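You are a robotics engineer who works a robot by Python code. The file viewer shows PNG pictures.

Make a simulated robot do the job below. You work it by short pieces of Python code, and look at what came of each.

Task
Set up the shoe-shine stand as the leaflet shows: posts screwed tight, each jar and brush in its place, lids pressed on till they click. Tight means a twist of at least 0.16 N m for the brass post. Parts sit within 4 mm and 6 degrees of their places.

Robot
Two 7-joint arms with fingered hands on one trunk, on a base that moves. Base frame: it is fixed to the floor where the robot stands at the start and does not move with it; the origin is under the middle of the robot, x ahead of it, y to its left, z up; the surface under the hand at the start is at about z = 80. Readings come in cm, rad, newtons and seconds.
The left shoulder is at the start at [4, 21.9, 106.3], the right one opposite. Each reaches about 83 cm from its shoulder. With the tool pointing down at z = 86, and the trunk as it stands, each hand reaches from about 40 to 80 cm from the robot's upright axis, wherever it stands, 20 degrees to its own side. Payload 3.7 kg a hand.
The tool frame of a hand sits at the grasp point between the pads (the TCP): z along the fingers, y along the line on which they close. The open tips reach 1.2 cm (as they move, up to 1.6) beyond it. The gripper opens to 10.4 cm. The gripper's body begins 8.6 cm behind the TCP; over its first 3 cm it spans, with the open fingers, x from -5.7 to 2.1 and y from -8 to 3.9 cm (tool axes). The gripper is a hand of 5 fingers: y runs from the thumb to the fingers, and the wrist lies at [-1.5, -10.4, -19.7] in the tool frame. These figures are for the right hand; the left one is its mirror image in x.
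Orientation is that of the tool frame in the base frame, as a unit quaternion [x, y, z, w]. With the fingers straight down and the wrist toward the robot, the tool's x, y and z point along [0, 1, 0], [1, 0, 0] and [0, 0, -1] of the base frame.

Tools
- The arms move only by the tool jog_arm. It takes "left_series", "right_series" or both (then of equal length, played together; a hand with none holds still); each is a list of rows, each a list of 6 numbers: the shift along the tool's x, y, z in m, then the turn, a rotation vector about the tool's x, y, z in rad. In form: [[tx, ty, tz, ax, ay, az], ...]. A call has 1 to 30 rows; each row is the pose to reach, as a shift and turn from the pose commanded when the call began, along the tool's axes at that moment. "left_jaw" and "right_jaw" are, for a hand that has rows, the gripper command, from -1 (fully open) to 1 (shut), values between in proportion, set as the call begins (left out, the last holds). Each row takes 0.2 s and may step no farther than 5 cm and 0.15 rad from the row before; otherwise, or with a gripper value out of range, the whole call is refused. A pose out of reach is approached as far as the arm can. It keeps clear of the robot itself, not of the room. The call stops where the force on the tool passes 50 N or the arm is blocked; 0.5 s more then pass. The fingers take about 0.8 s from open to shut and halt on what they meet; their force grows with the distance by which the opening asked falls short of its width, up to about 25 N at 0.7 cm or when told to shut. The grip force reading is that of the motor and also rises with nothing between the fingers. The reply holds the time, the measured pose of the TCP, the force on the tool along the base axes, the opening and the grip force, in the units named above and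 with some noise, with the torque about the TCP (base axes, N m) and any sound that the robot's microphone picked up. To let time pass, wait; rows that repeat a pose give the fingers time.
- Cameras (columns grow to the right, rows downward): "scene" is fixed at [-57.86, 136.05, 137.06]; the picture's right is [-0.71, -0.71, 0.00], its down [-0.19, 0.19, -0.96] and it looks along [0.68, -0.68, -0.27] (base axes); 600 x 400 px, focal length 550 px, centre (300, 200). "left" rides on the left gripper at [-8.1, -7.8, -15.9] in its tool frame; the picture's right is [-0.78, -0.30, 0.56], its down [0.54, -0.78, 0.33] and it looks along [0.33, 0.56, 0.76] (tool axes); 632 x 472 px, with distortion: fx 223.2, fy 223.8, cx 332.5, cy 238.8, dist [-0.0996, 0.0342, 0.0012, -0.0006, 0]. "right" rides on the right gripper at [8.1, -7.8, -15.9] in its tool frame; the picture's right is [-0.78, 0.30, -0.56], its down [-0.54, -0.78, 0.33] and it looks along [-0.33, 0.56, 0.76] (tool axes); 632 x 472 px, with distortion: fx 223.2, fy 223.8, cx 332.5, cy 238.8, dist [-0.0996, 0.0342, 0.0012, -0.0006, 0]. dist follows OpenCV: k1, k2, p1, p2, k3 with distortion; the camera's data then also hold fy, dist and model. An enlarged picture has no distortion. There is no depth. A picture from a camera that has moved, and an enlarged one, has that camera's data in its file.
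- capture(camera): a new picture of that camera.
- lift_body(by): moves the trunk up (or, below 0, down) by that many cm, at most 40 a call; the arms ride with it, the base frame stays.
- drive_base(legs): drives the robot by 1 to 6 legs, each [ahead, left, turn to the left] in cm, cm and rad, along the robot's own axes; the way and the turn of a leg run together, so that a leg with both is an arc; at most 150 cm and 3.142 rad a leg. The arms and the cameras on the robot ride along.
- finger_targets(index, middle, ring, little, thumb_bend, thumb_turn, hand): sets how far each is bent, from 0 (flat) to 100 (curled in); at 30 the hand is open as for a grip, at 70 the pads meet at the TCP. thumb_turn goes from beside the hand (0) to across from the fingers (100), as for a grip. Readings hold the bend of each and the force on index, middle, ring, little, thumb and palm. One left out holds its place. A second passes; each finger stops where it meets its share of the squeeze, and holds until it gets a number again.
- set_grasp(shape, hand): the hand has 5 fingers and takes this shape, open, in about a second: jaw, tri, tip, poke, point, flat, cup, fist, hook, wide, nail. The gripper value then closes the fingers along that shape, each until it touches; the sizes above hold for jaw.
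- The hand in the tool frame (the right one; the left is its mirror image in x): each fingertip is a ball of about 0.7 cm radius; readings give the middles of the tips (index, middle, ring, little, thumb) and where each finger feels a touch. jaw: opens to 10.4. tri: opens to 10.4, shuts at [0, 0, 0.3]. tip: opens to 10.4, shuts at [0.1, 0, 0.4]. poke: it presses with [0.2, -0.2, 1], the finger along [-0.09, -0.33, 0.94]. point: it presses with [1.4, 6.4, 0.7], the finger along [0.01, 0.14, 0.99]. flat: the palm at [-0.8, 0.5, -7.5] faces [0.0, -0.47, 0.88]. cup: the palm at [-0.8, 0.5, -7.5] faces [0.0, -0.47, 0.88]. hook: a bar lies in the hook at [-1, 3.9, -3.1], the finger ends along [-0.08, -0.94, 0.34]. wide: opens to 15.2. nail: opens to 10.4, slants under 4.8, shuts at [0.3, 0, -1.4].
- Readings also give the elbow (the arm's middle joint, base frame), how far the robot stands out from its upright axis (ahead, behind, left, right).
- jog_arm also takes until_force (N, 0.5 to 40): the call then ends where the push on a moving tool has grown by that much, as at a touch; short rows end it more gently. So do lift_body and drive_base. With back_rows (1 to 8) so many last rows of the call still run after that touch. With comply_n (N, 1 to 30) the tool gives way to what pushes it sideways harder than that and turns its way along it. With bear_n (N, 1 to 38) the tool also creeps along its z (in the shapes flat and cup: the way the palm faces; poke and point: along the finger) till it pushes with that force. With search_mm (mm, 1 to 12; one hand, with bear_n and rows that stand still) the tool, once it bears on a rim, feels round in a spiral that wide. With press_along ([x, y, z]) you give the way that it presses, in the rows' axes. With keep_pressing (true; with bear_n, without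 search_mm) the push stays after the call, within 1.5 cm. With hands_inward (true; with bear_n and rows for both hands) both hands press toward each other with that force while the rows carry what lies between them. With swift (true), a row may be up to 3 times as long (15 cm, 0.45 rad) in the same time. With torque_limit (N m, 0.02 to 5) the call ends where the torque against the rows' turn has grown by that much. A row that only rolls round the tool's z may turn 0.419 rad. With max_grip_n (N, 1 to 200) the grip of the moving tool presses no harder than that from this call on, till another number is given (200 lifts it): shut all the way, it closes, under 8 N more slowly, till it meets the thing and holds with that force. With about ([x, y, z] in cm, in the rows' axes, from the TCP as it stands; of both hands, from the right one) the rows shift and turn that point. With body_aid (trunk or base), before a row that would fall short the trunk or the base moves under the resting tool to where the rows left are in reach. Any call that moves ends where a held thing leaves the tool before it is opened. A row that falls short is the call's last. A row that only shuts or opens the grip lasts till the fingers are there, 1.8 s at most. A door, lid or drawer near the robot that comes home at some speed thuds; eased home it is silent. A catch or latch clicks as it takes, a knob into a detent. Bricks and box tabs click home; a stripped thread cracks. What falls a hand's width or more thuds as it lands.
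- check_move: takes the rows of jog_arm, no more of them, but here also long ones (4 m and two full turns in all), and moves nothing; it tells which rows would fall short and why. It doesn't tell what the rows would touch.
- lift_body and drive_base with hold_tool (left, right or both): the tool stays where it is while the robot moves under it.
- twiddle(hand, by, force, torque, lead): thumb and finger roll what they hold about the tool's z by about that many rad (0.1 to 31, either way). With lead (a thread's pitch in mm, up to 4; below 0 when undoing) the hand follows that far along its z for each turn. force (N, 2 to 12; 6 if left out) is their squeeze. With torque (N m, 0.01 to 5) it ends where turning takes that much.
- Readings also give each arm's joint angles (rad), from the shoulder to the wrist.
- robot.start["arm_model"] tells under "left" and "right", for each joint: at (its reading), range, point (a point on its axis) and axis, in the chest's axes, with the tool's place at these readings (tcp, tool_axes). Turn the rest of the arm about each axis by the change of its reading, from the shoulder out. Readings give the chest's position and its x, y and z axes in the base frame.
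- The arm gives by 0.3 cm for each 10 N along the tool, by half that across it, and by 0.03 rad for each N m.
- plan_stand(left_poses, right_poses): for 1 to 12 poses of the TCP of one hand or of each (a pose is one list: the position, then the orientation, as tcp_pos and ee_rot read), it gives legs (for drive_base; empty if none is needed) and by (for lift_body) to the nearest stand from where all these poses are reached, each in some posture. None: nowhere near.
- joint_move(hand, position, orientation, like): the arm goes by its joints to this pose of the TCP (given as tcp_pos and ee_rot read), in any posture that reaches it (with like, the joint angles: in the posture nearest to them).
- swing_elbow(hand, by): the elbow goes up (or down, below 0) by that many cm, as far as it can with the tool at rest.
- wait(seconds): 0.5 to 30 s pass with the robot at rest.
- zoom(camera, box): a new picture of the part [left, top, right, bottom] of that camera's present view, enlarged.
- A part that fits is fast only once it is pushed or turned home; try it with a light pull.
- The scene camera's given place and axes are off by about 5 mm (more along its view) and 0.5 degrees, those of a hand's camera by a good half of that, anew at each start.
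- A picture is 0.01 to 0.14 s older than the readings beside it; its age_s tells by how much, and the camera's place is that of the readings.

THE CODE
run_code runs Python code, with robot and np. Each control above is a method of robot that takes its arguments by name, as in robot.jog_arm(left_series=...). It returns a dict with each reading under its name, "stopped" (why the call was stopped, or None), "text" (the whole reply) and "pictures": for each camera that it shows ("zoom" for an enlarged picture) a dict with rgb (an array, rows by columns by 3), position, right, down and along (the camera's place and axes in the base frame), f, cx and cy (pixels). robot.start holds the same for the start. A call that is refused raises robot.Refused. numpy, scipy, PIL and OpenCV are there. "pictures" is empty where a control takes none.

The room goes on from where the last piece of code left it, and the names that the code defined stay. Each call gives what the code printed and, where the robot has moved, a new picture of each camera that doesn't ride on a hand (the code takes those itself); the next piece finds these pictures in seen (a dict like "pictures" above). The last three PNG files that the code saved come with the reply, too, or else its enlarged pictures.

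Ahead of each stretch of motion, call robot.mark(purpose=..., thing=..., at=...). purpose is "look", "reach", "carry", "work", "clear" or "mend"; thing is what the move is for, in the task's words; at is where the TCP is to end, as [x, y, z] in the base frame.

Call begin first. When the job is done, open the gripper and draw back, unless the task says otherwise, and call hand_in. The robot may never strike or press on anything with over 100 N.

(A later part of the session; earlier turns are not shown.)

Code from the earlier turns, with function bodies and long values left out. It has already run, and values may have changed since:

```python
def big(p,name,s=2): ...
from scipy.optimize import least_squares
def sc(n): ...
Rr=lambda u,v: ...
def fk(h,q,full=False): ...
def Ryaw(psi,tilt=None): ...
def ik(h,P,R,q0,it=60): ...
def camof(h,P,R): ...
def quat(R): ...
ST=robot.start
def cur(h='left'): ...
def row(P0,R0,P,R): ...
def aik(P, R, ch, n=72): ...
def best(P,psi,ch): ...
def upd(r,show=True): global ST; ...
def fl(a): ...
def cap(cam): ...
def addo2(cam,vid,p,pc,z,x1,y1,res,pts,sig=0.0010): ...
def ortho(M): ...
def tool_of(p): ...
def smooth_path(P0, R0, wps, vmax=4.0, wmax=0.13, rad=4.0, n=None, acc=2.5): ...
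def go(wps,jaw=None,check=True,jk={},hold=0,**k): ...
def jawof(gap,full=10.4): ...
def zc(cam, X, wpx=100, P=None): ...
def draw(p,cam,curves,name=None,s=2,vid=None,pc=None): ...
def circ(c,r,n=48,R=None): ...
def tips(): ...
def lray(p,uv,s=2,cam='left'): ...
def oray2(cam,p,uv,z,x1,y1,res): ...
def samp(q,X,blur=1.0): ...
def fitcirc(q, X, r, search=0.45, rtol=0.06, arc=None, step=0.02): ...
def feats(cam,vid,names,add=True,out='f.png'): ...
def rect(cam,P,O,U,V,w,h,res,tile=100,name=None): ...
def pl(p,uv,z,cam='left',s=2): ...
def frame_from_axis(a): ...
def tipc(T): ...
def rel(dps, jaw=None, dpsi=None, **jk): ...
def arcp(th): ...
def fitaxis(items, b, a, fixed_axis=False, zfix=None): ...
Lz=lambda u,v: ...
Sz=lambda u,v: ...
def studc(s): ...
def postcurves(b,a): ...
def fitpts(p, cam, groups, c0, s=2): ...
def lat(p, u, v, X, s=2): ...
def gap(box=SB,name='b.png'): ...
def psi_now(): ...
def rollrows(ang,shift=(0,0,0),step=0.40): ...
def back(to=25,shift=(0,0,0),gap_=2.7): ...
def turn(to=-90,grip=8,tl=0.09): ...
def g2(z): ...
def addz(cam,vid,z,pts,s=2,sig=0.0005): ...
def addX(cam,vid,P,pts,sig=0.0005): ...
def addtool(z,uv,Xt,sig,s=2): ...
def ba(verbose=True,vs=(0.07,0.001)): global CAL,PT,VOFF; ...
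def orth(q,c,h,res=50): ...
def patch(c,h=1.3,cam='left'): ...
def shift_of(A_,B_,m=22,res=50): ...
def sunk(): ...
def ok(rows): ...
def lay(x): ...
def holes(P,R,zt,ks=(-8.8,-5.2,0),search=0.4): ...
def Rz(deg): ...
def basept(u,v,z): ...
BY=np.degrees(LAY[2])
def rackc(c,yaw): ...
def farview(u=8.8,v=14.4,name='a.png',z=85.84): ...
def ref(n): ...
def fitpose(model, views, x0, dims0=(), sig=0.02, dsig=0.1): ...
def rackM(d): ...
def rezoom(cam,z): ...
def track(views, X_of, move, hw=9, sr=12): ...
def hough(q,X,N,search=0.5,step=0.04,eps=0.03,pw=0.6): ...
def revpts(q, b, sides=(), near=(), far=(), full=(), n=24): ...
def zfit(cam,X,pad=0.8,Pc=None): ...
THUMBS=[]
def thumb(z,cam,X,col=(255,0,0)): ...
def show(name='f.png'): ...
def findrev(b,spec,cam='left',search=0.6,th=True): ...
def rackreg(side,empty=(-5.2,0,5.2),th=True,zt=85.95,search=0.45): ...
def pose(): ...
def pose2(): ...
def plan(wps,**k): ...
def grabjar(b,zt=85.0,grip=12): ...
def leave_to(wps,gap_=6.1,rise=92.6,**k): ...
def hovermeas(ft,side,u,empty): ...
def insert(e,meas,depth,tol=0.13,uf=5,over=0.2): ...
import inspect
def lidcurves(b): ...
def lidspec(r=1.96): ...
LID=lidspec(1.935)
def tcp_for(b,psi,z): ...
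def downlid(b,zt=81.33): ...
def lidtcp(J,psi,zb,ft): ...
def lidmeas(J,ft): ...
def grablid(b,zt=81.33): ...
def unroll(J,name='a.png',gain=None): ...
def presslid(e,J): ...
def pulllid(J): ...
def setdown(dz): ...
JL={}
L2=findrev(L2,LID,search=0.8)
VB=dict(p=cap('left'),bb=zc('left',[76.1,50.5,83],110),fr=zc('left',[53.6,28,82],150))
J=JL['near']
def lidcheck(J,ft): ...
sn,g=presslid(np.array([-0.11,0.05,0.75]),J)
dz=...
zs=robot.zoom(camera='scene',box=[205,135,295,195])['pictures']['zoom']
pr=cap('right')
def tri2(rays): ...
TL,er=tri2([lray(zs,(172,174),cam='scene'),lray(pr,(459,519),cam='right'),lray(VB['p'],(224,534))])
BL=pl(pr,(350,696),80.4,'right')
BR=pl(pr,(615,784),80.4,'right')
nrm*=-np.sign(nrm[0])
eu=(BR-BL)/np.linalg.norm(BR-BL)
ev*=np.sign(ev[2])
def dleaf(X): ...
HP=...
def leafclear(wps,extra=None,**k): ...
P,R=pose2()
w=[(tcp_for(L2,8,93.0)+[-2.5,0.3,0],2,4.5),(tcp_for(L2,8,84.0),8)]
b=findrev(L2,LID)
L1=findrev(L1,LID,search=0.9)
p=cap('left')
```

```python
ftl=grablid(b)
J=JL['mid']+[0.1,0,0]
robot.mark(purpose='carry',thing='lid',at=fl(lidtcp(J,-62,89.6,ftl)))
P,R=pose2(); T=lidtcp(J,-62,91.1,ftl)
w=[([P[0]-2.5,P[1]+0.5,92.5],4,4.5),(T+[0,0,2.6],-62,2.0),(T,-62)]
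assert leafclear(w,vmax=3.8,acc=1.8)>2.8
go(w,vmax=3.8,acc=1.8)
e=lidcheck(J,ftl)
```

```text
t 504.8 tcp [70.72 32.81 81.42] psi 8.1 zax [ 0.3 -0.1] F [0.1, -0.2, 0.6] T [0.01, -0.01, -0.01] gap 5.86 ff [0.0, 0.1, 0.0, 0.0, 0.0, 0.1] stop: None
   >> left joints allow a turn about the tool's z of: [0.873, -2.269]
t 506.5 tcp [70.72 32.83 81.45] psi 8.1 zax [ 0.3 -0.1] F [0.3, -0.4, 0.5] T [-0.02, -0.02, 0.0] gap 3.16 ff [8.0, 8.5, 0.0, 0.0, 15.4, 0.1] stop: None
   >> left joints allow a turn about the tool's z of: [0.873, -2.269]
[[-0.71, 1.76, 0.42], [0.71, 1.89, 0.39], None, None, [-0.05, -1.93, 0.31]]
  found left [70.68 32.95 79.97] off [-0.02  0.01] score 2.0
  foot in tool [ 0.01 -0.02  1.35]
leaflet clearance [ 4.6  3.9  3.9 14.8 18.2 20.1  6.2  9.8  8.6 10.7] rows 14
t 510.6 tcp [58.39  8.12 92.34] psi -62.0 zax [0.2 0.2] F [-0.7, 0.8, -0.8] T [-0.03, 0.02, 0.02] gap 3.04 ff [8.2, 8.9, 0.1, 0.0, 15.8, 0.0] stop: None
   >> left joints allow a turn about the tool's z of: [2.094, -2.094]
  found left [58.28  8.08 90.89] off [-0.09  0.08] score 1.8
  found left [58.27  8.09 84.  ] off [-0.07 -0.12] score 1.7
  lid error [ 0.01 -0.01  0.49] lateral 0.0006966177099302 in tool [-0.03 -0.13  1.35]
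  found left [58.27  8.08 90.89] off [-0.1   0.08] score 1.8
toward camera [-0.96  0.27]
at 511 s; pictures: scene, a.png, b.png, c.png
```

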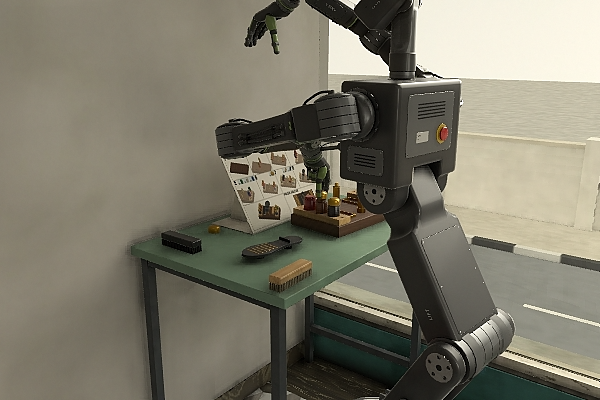

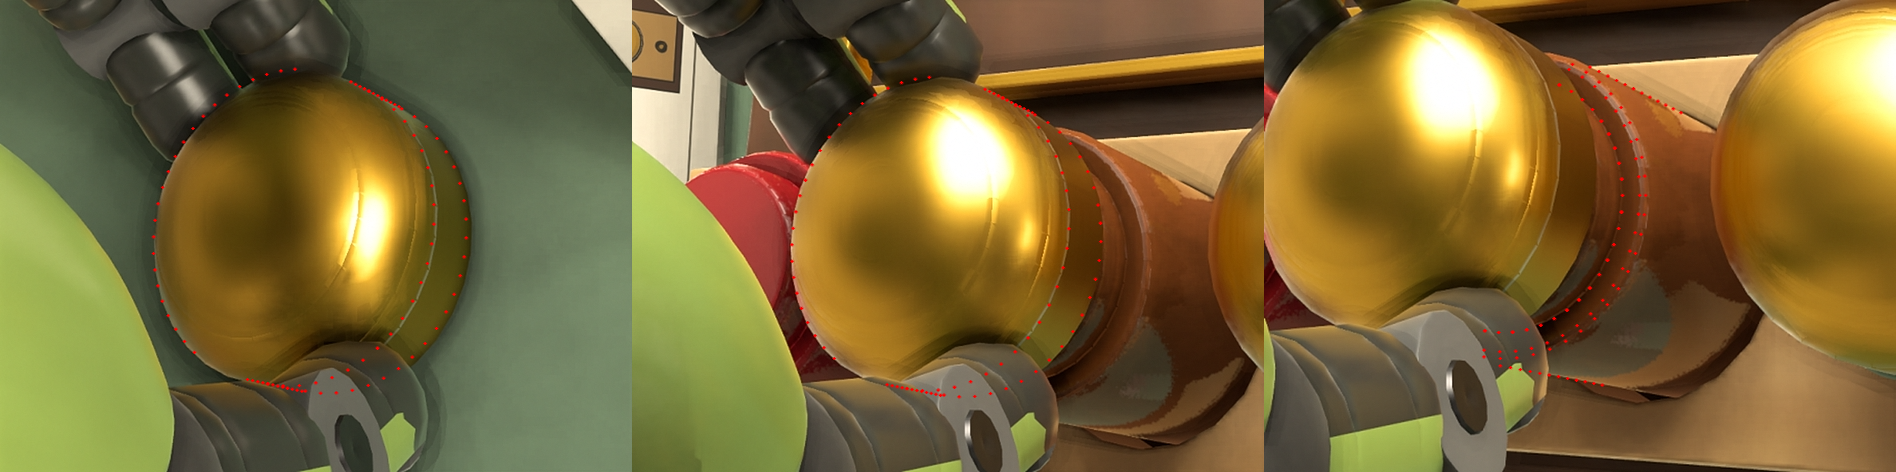

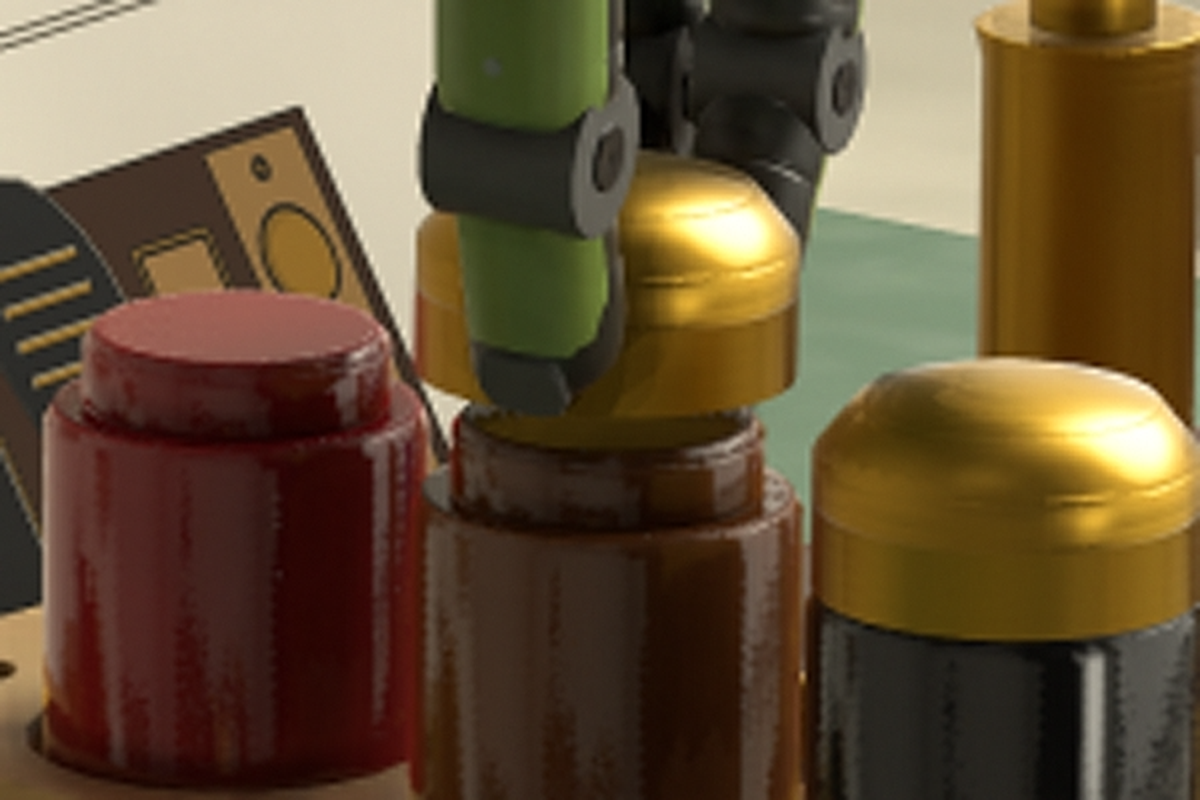

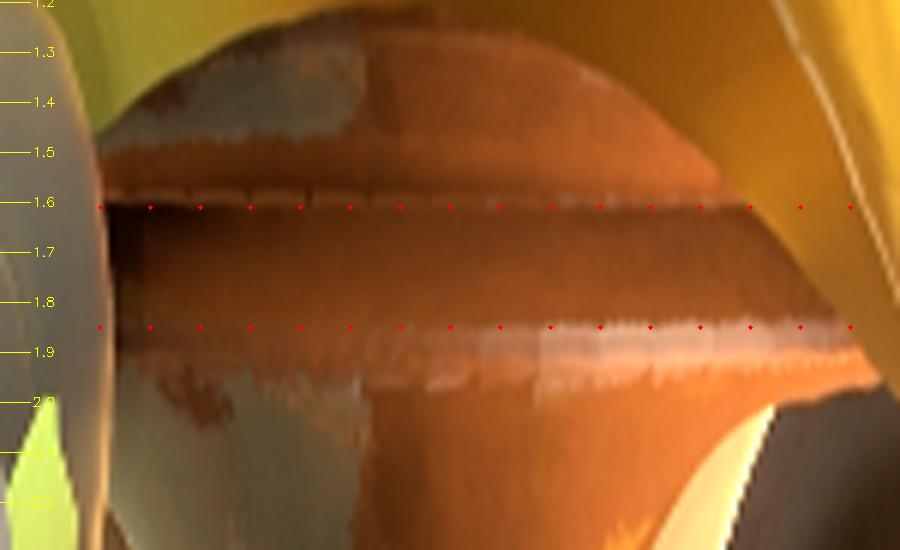

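```python
sn,g=presslid(np.array([0.0,0.0,0.52]),J)
if sn: dz=pulllid(J)
else: zs=zc('scene',J+[0,0,6.5],30); big(zs,'b.png',2)
zs=zc('scene',[82,30,83],60); big(zs,'a.png',2)
```

```text
t 512.4 tcp [58.35  8.03 90.87] psi -62.1 zax [ 0.3 -0.1] F [-0.1, 0.8, 5.2] T [-0.03, 0.0, 0.03] gap 3.04 ff [7.9, 8.0, 0.0, 0.0, 17.3, 0.1] stop: None
   >> left joints allow a turn about the tool's z of: [2.094, -2.094] | heard: snap
  gone 0.85 past the neck top, snap True
t 513.3 tcp [58.43  7.97 91.23] psi -62.1 zax [0.2 0.2] F [-0.2, -0.3, -1.2] T [0.0, -0.02, -0.01] gap 2.97 ff [7.8, 7.7, 0.0, 0.0, 15.9, 0.0] stop: None
   >> left joints allow a turn about the tool's z of: [2.094, -2.094]
  lifted 0.3575828403622694
at 513 s; pictures: scene, c.png, a.png
```

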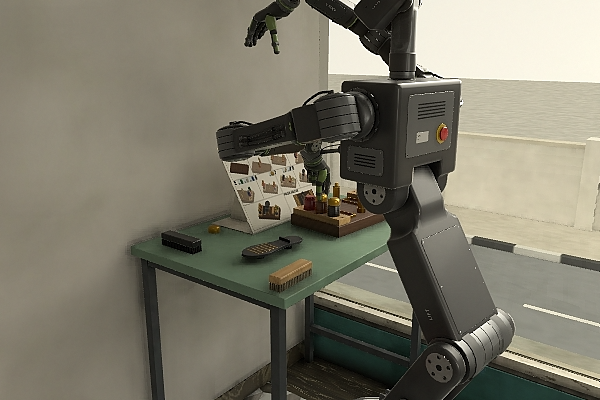

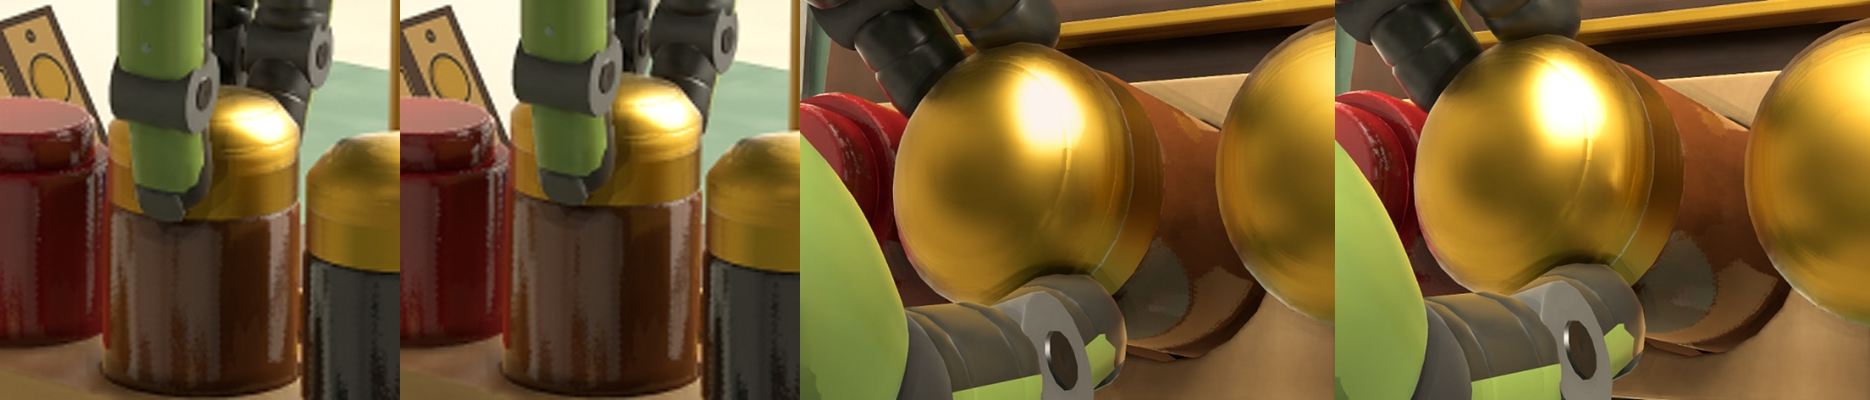

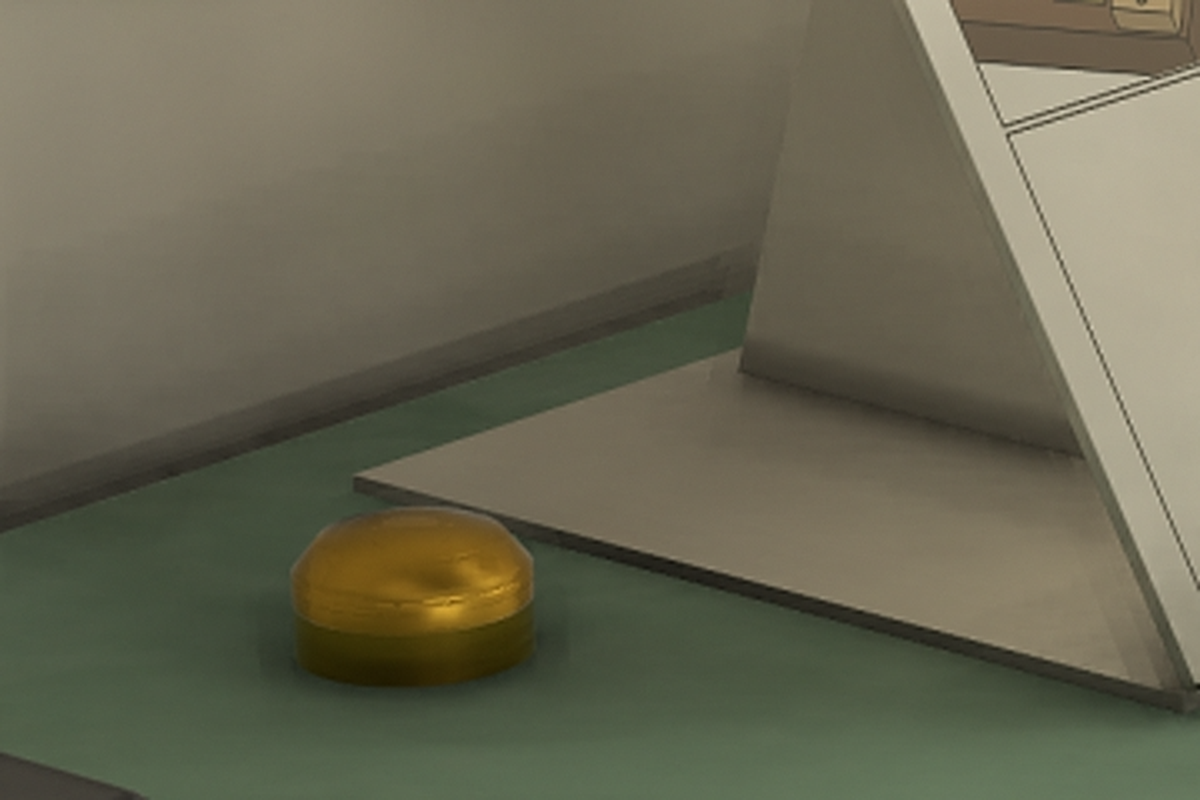

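```python
setdown(dz-0.05); THUMBS.clear()
P,R=pose2()
w=[(np.array([71.5,37.5,91.0]),-22,6.0),(tcp_for(L1,-16,86.3)+[-0.3,0.4,0],-16,1.8),(tcp_for(L1,-16,84.0),-16)]
assert leafclear([([P[0],P[1],94.4],R,2.2)]+w,vmax=3.8,acc=2.2)>3.0
robot.mark(purpose='reach',thing='lid',at=fl(tcp_for(L1,-16,81.3)))
leave_to(w,gap_=5.9,rise=93.8)
b=findrev(L1,LID)
p=cap('left'); big(p,'a.png',2); show('b.png')
```

```text
t 514.2 tcp [58.4   7.99 91.03] psi -62.1 zax [0.2 0.2] F [-0.8, 0.9, 0.2] T [0.04, -0.01, -0.02] gap 2.97 ff [7.7, 7.6, 0.1, 0.1, 16.4, 0.0] stop: None
   >> left joints allow a turn about the tool's z of: [2.094, -2.094]
leaflet clearance [ 3.6  3.9  4.4  8.  11.1 13.7  8.4  6.4  5.6 10.5] rows 15
t 519.4 tcp [80.89 34.52 83.84] psi -15.8 zax [-0.2  0. ] F [-0.3, 0.2, -0.2] T [-0.02, -0.01, 0.02] gap 5.94 ff [0.1, 0.1, 0.1, 0.0, 0.0, 0.1] stop: None
   >> left joints allow a turn about the tool's z of: [1.047, -1.571]
  found left [81.24 34.57 80.  ] off [0.1 0.2] score 2.7
at 519 s; pictures: scene, a.png, b.png
```

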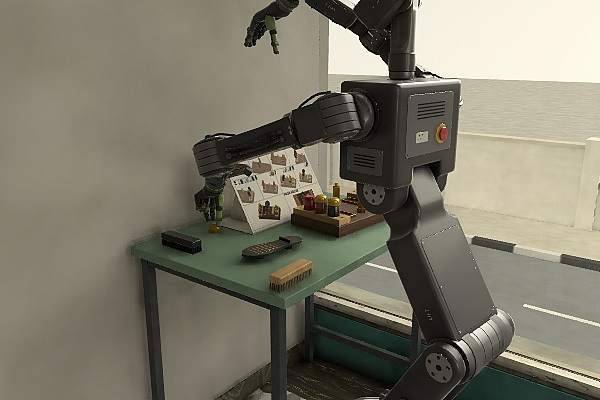

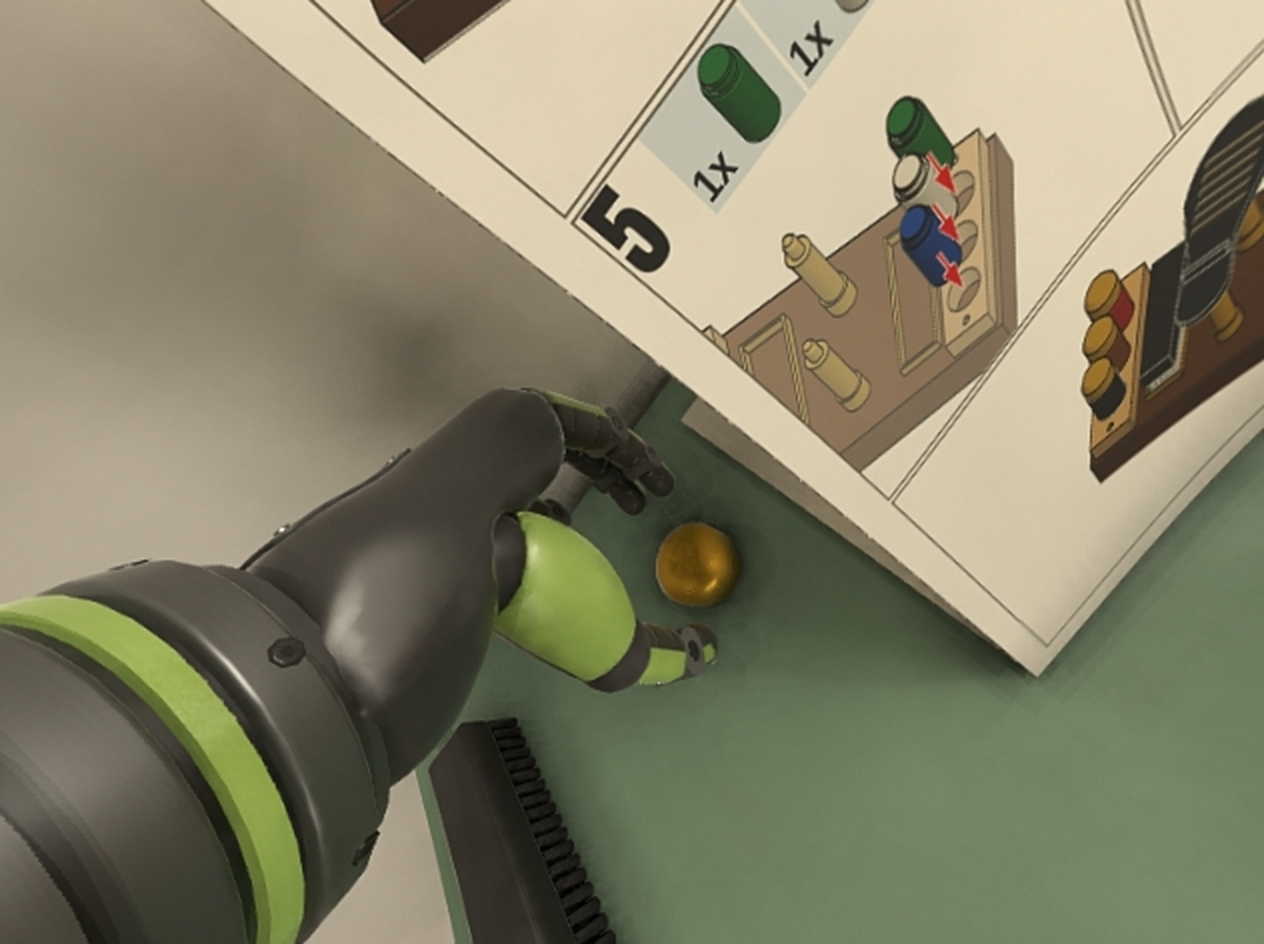

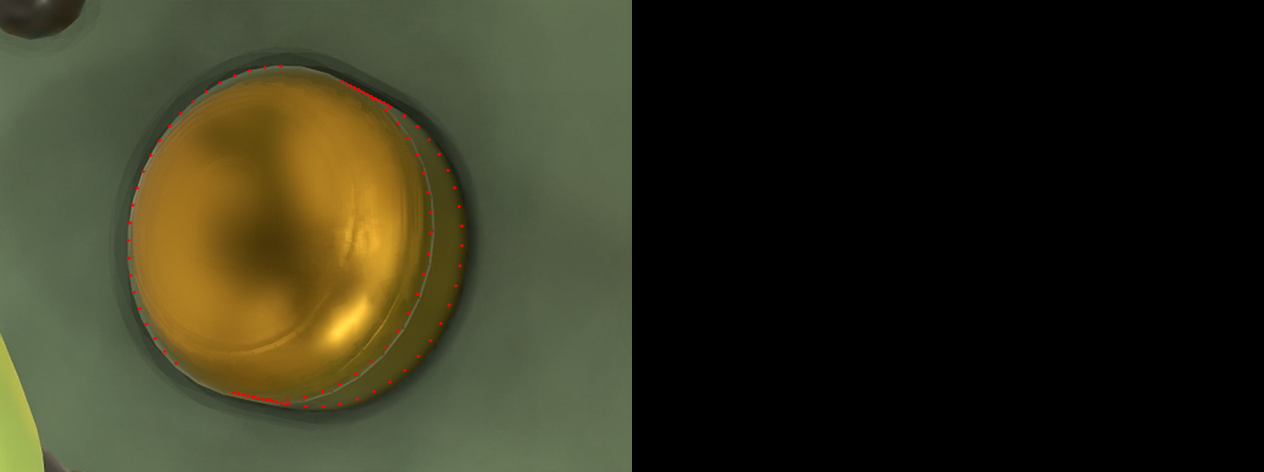

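```python
ftl=grablid(b)
J=JL['far']+[0.05,-0.05,0]
robot.mark(purpose='carry',thing='lid',at=fl(lidtcp(J,-62,89.6,ftl)))
P,R=pose2(); T=lidtcp(J,-62,91.1,ftl)
w=[(P+[-0.3,0.4,4.2],-16,2.2),(np.array([69.5,36.0,91.5]),-22,6.0),(T+[0,0,2.8],-62,2.2),(T,-62)]
assert leafclear(w,vmax=3.8,acc=1.8)>3.0
go(w,vmax=3.8,acc=1.8)
e=lidcheck(J,ftl)
```

```text
t 521.0 tcp [81.38 34.6  81.33] psi -15.8 zax [-0.2  0. ] F [0.0, -0.6, 0.1] T [0.0, -0.05, 0.01] gap 5.94 ff [0.0, 0.0, 0.0, 0.1, 0.1, 0.0] stop: None
   >> left joints allow a turn about the tool's z of: [0.175, -1.571]
t 522.7 tcp [81.37 34.63 81.32] psi -15.8 zax [-0.2  0. ] F [0.6, -0.2, 0.3] T [0.0, 0.01, 0.05] gap 3.01 ff [5.3, 6.2, 0.1, 0.0, 11.8, 0.1] stop: None
   >> left joints allow a turn about the tool's z of: [0.175, -1.571]
[[-0.67, 1.76, 0.43], [0.75, 1.61, 0.37], None, None, [-0.03, -2.07, 0.34]]
  found left [81.22 34.64 80.01] off [-0.11  0.05] score 2.1
  foot in tool [ 0.02 -0.12  1.34]
leaflet clearance [ 4.1  3.8  3.9  7.5 10.7 13.7  8.6  6.9  5.5 10.3] rows 14
t 526.4 tcp [63.37  7.81 92.56] psi -62.0 zax [-0.2 -0.1] F [0.0, 0.2, 0.1] T [0.02, 0.06, -0.01] gap 2.94 ff [6.2, 6.8, 0.0, 0.0, 12.0, 0.0] stop: None
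   >> left joints allow a turn about the tool's z of: [1.571, -2.094]
  found left [63.24  7.95 91.32] off [-0.06  0.05] score 1.8
  found left [63.52  8.23 84.  ] off [ 0.2  -0.12] score 1.4
  lid error [-0.28 -0.28  0.92] lateral 0.39907751113029144 in tool [-0.01 -0.19  1.34]
  found left [63.24  7.95 91.32] off [-0.06  0.05] score 1.8
toward camera [-0.97  0.24]
at 526 s; pictures: scene, a.png, b.png, c.png
```

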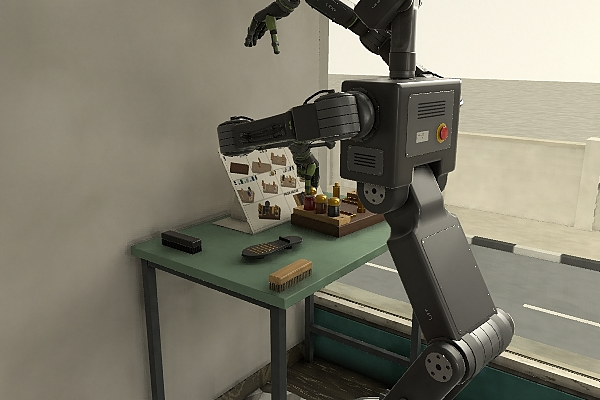

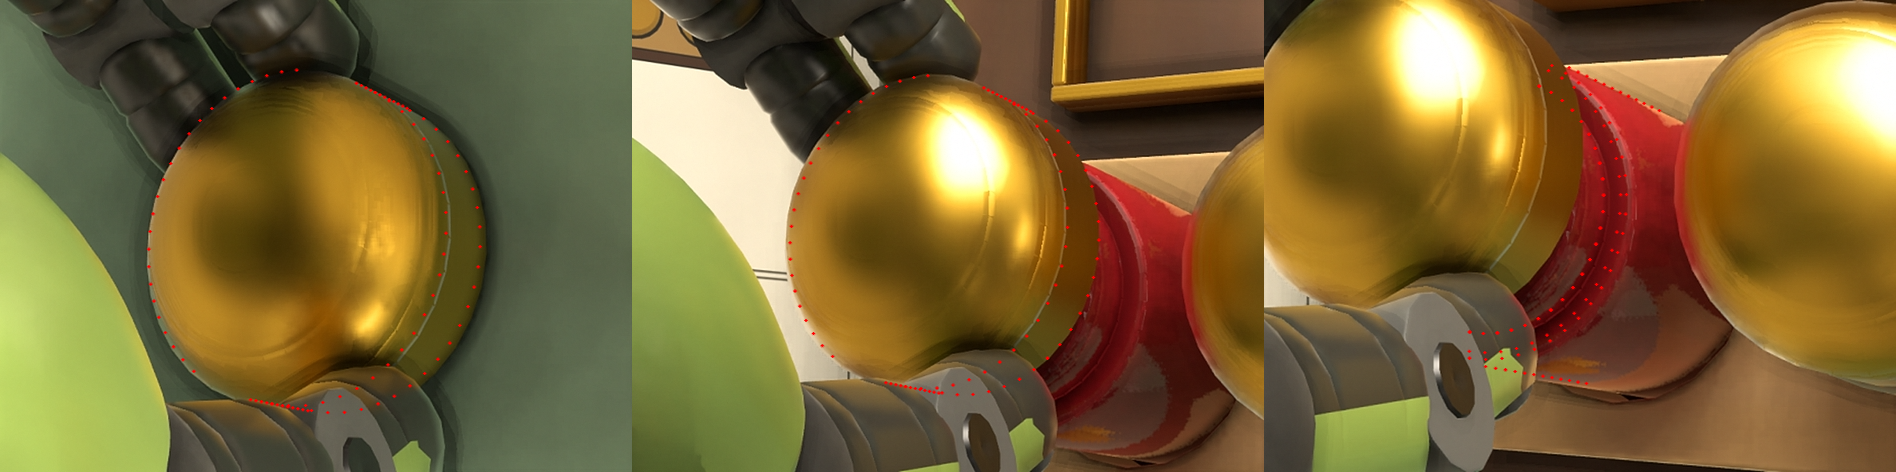

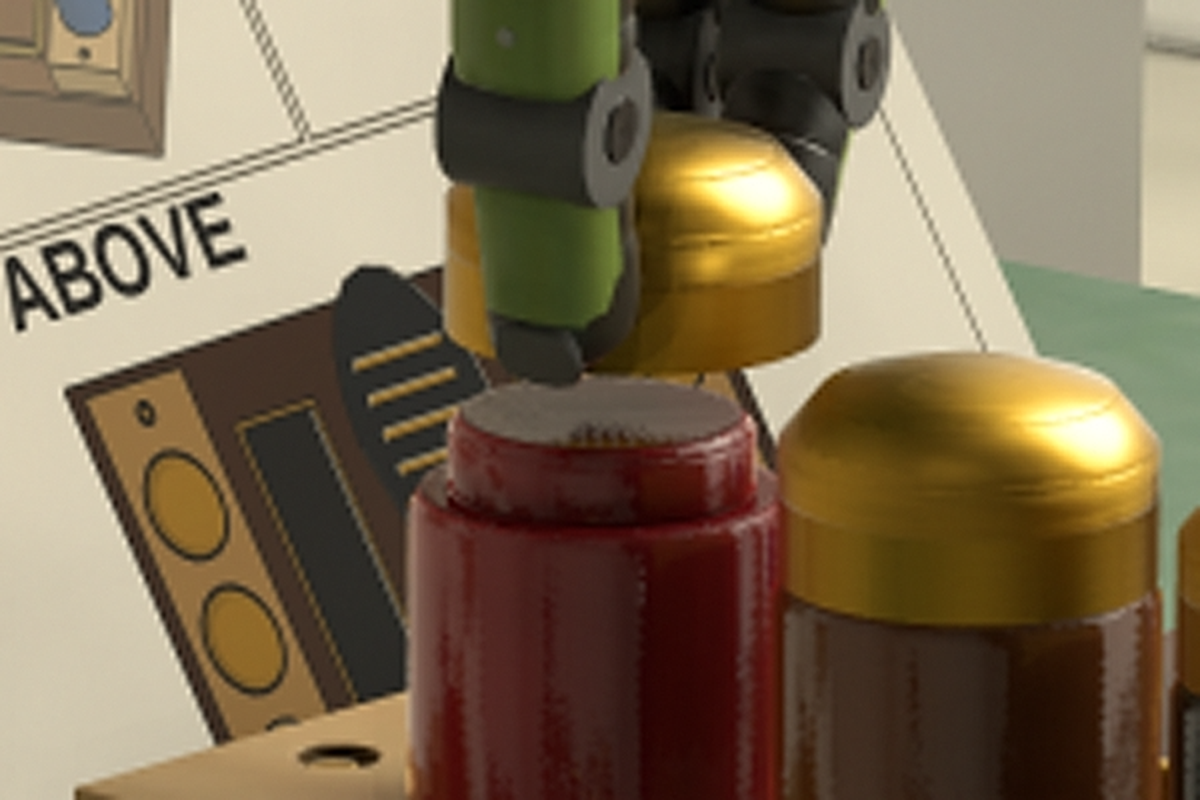

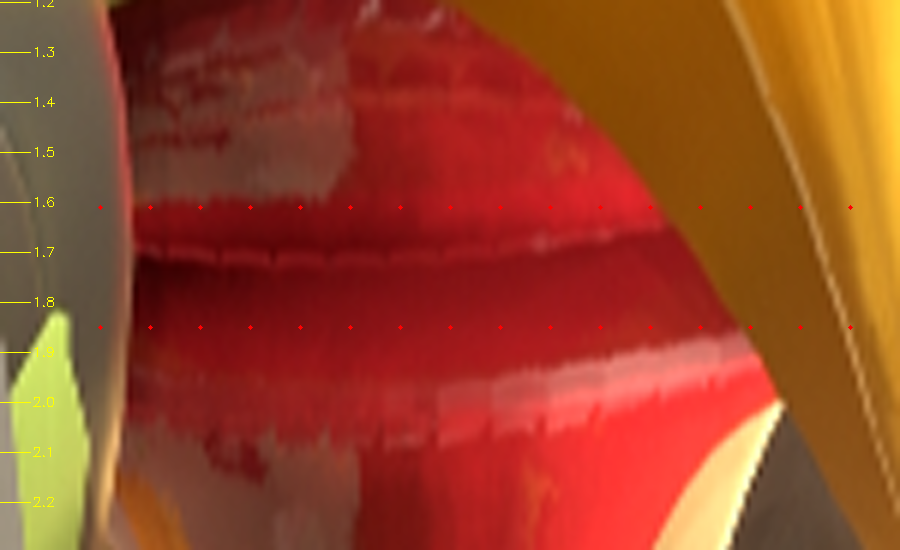

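```python
sn,g=presslid(np.array([-0.2,-0.28,0.96]),J)
if sn: dz=pulllid(J)
else: zs=zc('scene',J+[0,0,6.5],30); big(zs,'b.png',2)
zr=zc('right',[76.1,50.5,83],110); big(zr,'a.png',2); zs=zc('scene',[76.1,50.5,82],56); big(zs,'b.png',2)
```

```text
t 528.6 tcp [63.55  8.16 90.87] psi -62.0 zax [-0.4  0. ] F [-1.1, 0.8, 1.6] T [0.06, 0.0, -0.01] gap 2.94 ff [9.7, 9.6, 0.0, 0.1, 17.6, 0.0] stop: stopped in row 7 (left hand): the force on the tool changed by as much as was asked; the commanded pose now lies on the row's line, as far along as the tool got
   >> left joints allow a turn about the tool's z of: [1.571, -2.094] | heard: snap | stopped in row 7 (left hand): the force on the tool changed by as much as was asked; the commanded pose now lies on the row's line, as far along as the tool got
  gone 0.78 past the neck top, snap True
t 529.6 tcp [63.5   8.32 91.09] psi -62.0 zax [-0.2 -0.1] F [-0.1, 0.4, -1.3] T [0.0, -0.01, 0.0] gap 2.94 ff [9.5, 9.3, 0.0, 0.1, 16.6, 0.0] stop: None
   >> left joints allow a turn about the tool's z of: [1.571, -2.094]
  lifted 0.25558578961958744
at 530 s; pictures: scene, c.png, a.png, b.png
```

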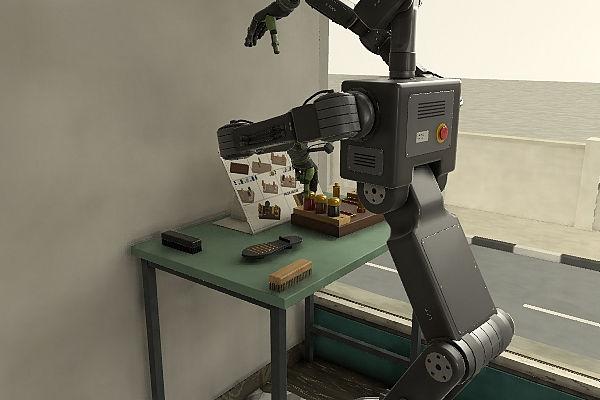

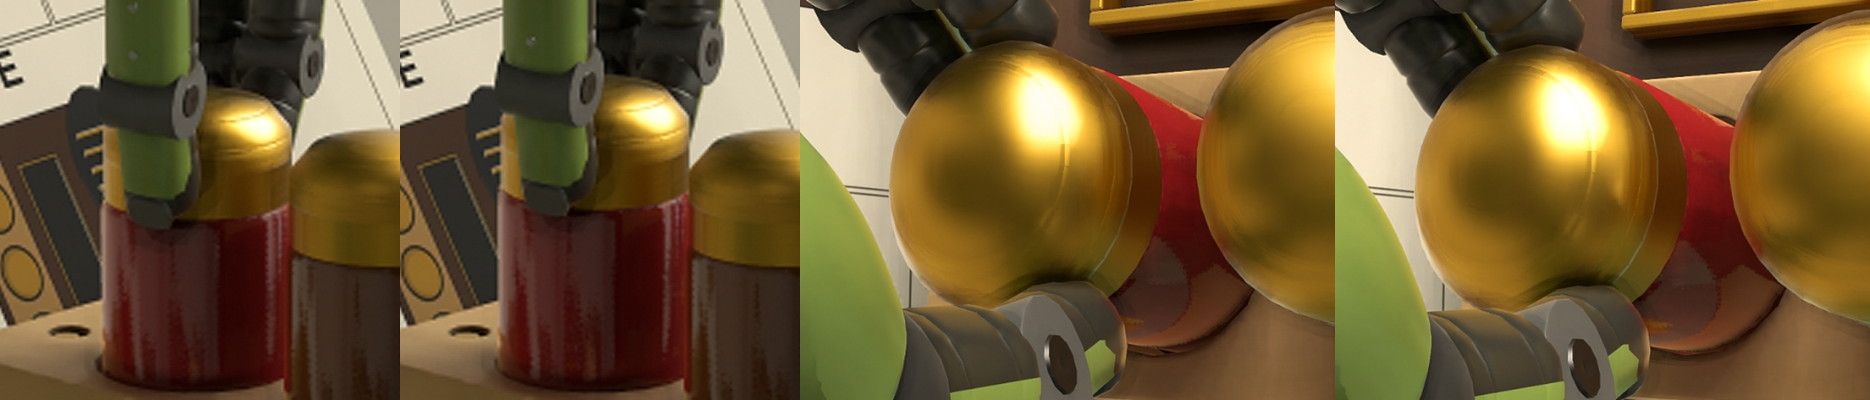

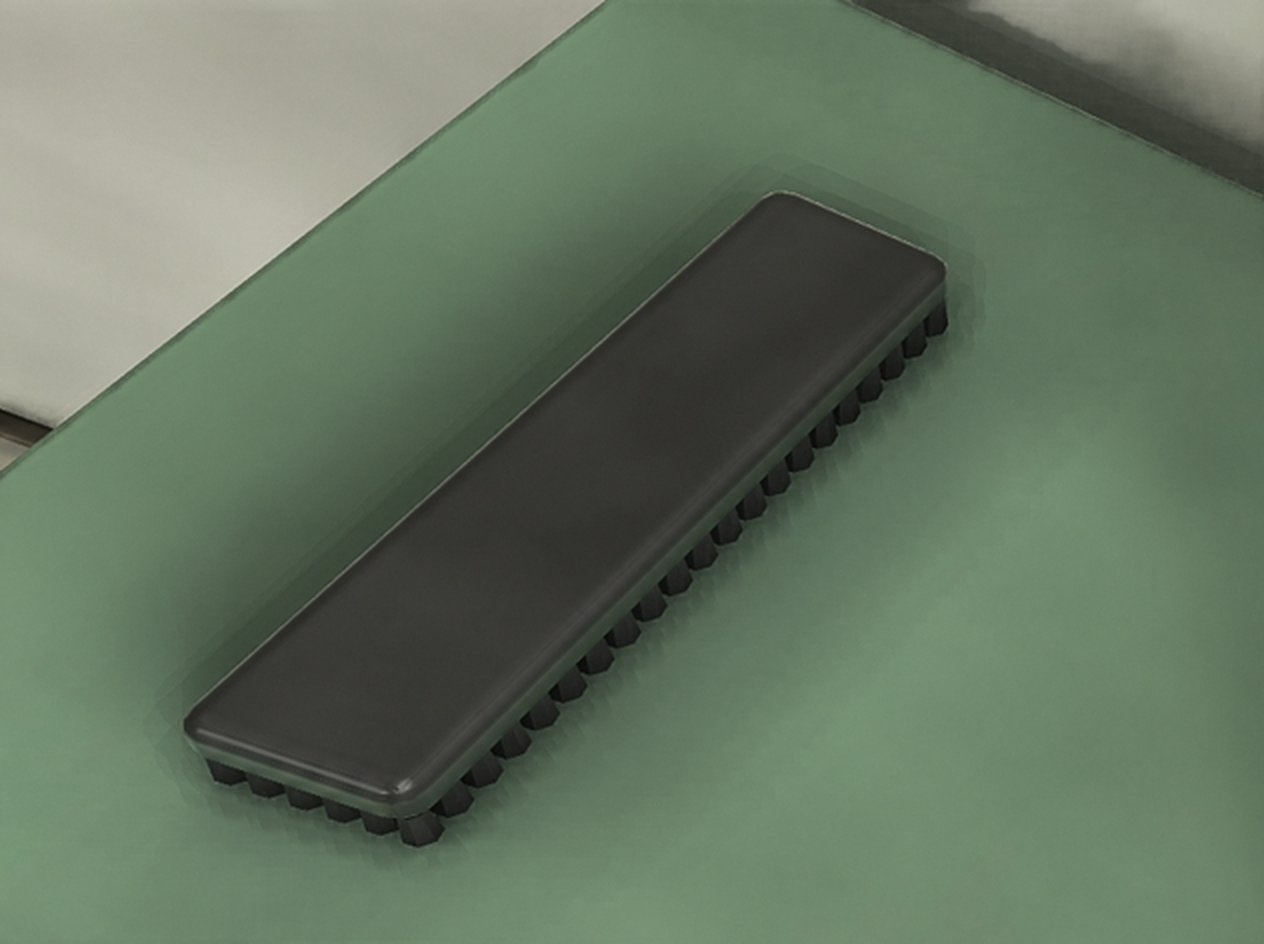

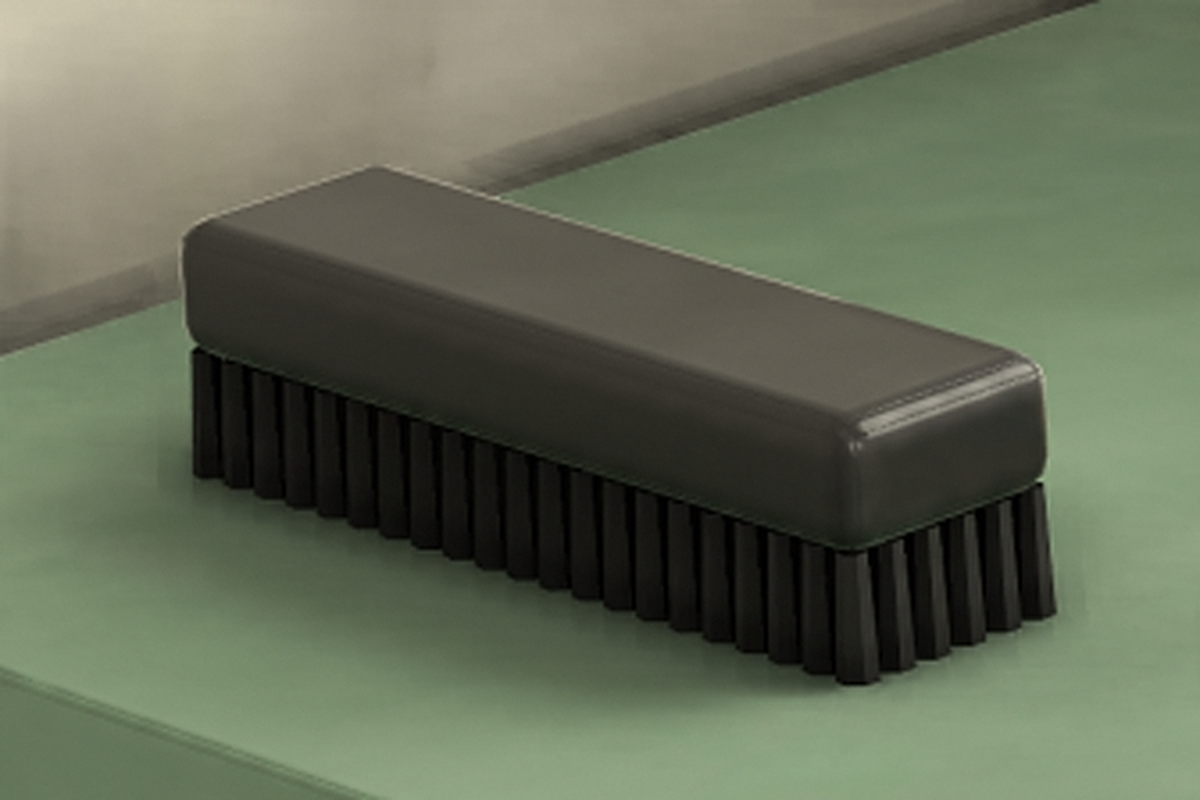

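```python
setdown(dz-0.03); THUMBS.clear()
def bedges(D):
    L,W,H,H0,r=D; a=L/2-r;b=W/2-r;t=H-r;u=H0+r; E={}
    for s,n in ((1,'L'),(-1,'R')):
        E['t'+n]=([0,s*b,t],[1,0,0],[0,s,1]); E['b'+n]=([0,s*b,u],[1,0,0],[0,s,-1])
    for s,n in ((1,'F'),(-1,'N')):
        E['t'+n]=([s*a,0,t],[0,1,0],[s,0,1]); E['b'+n]=([s*a,0,u],[0,1,0],[s,0,-1])
        for s2,n2 in ((1,'L'),(-1,'R')): E['v'+n+n2]=([s*a,s2*b,0],[0,0,1],[s,s2,0])
    return E
def bres(x,Rm,D,o,d,k):
    p0,e,out=[np.array(v,float) for v in bedges(D)[k]]; p0=x+Rm@p0; n=np.cross(Rm@e,d); n/=np.linalg.norm(n); n*=np.sign(n@(Rm@out)); return (o-p0)@n-D[4]
obs=[('right',zr,{'tL':[(200,707),(480,453),(760,199)],'tF':[(800,194),(935,256)],'vNL':[(183,725)],'vFR':[(947,280)],'bN':[(230,763),(380,813)],'bR':[(450,792),(690,545),(925,315)]}),
     ('scene',zs,{'tR':[(400,171),(700,262),(1000,348)],'tF':[(220,216),(360,170)],'vFL':[(182,280)],'vNR':[(1046,430)],'bL':[(210,349),(520,450),(835,548)],'bN':[(870,547),(1035,484)]})]
def f(x):
    out=[]
    for i,(cam,z,pts) in enumerate(obs):
        for k,l in pts.items():
            for uv in l: o,d=lray(z,uv,cam=cam); out.append(bres(np.r_[x[:2],80],Rz(x[2]),x[3:8],o+x[8+3*i:11+3*i],d,k)/0.02)
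    return np.r_[out,(x[7]-0.35)/0.05,x[8:11]/0.2,x[11:14]/0.1]
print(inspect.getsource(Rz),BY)
o=least_squares(f,np.r_[76.1,50.5,np.radians(8.5) if abs(BY)<0.1 else 8.5,14,3.8,3.6,1.8,0.35,np.zeros(6)],loss='soft_l1'); print(o.x,np.round(o.fun,1))
```

```text
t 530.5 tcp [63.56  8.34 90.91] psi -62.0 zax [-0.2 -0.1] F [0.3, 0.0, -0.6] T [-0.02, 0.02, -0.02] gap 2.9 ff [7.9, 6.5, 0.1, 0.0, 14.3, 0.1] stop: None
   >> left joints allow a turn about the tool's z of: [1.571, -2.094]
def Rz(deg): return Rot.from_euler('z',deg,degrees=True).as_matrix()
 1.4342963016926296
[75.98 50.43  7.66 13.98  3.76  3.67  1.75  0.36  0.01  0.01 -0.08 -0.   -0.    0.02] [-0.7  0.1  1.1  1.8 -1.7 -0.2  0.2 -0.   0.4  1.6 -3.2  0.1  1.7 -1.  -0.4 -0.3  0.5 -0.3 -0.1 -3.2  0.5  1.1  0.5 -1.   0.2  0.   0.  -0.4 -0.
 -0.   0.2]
at 530 s; pictures: scene
```

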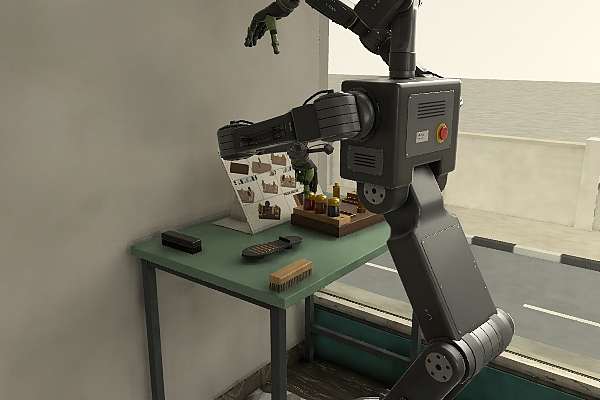

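```python
BD=np.array([14.0,3.8,3.65,1.78,0.36]); BB=np.array([75.98,50.43,80.0]); ps=7.66-90
P,R=pose2()
w=[(np.array([66.0,33.0,94.0]),-72,8.0),(tcp_for(BB,ps,91.5),ps,3.5),(tcp_for(BB,ps,85.8),ps)]
assert leafclear([([P[0],P[1],94.4],R,2.2)]+w,vmax=3.8,acc=2.2)>3.0
rows,path=plan([([P[0],P[1],94.4],R,2.2)]+w+[(tcp_for(BB,ps,83.0),ps)],vmax=3.8,acc=2.2); print(robot.check_move(left_series=rows)['text'][:300])
ok(rows)
robot.mark(purpose='reach',thing='black brush',at=fl(tcp_for(BB,ps,83.1)))
leave_to(w,gap_=5.9,rise=93.8)
print(ST['left_joint angles'])
p=cap('left'); big(p,'a.png',2); zl=zc('left',BB+[-2.5,0,2.5],190); big(zl,'b.png',2)
```

```text
leaflet clearance [ 8.4 10.  12.7 27.2 28.2 23.1 11.8 17.2  7.  10.4] rows 16
every row is in reach
left fingertips at the last pose, as now bent (base frame): [[75.4, 48.2, 82.6], [77.1, 48.5, 82.6], [78.4, 51.0, 89.6], [79.5, 51.2, 90.0], [75.6, 52.8, 82.7]]
t 535.8 tcp [76.03 50.18 85.67] psi -82.3 zax [0.3 0. ] F [0.1, 0.6, 0.4] T [0.02, -0.02, -0.01] gap 5.9 ff [0.1, 0.1, 0.0, 0.0, 0.1, 0.0] stop: None
   >> left joints allow a turn about the tool's z of: [0.175, -0.873]
[1.175, 0.66, -1.328, 0.728, 2.032, -1.26, -1.567]
at 536 s; pictures: scene, a.png, b.png
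```

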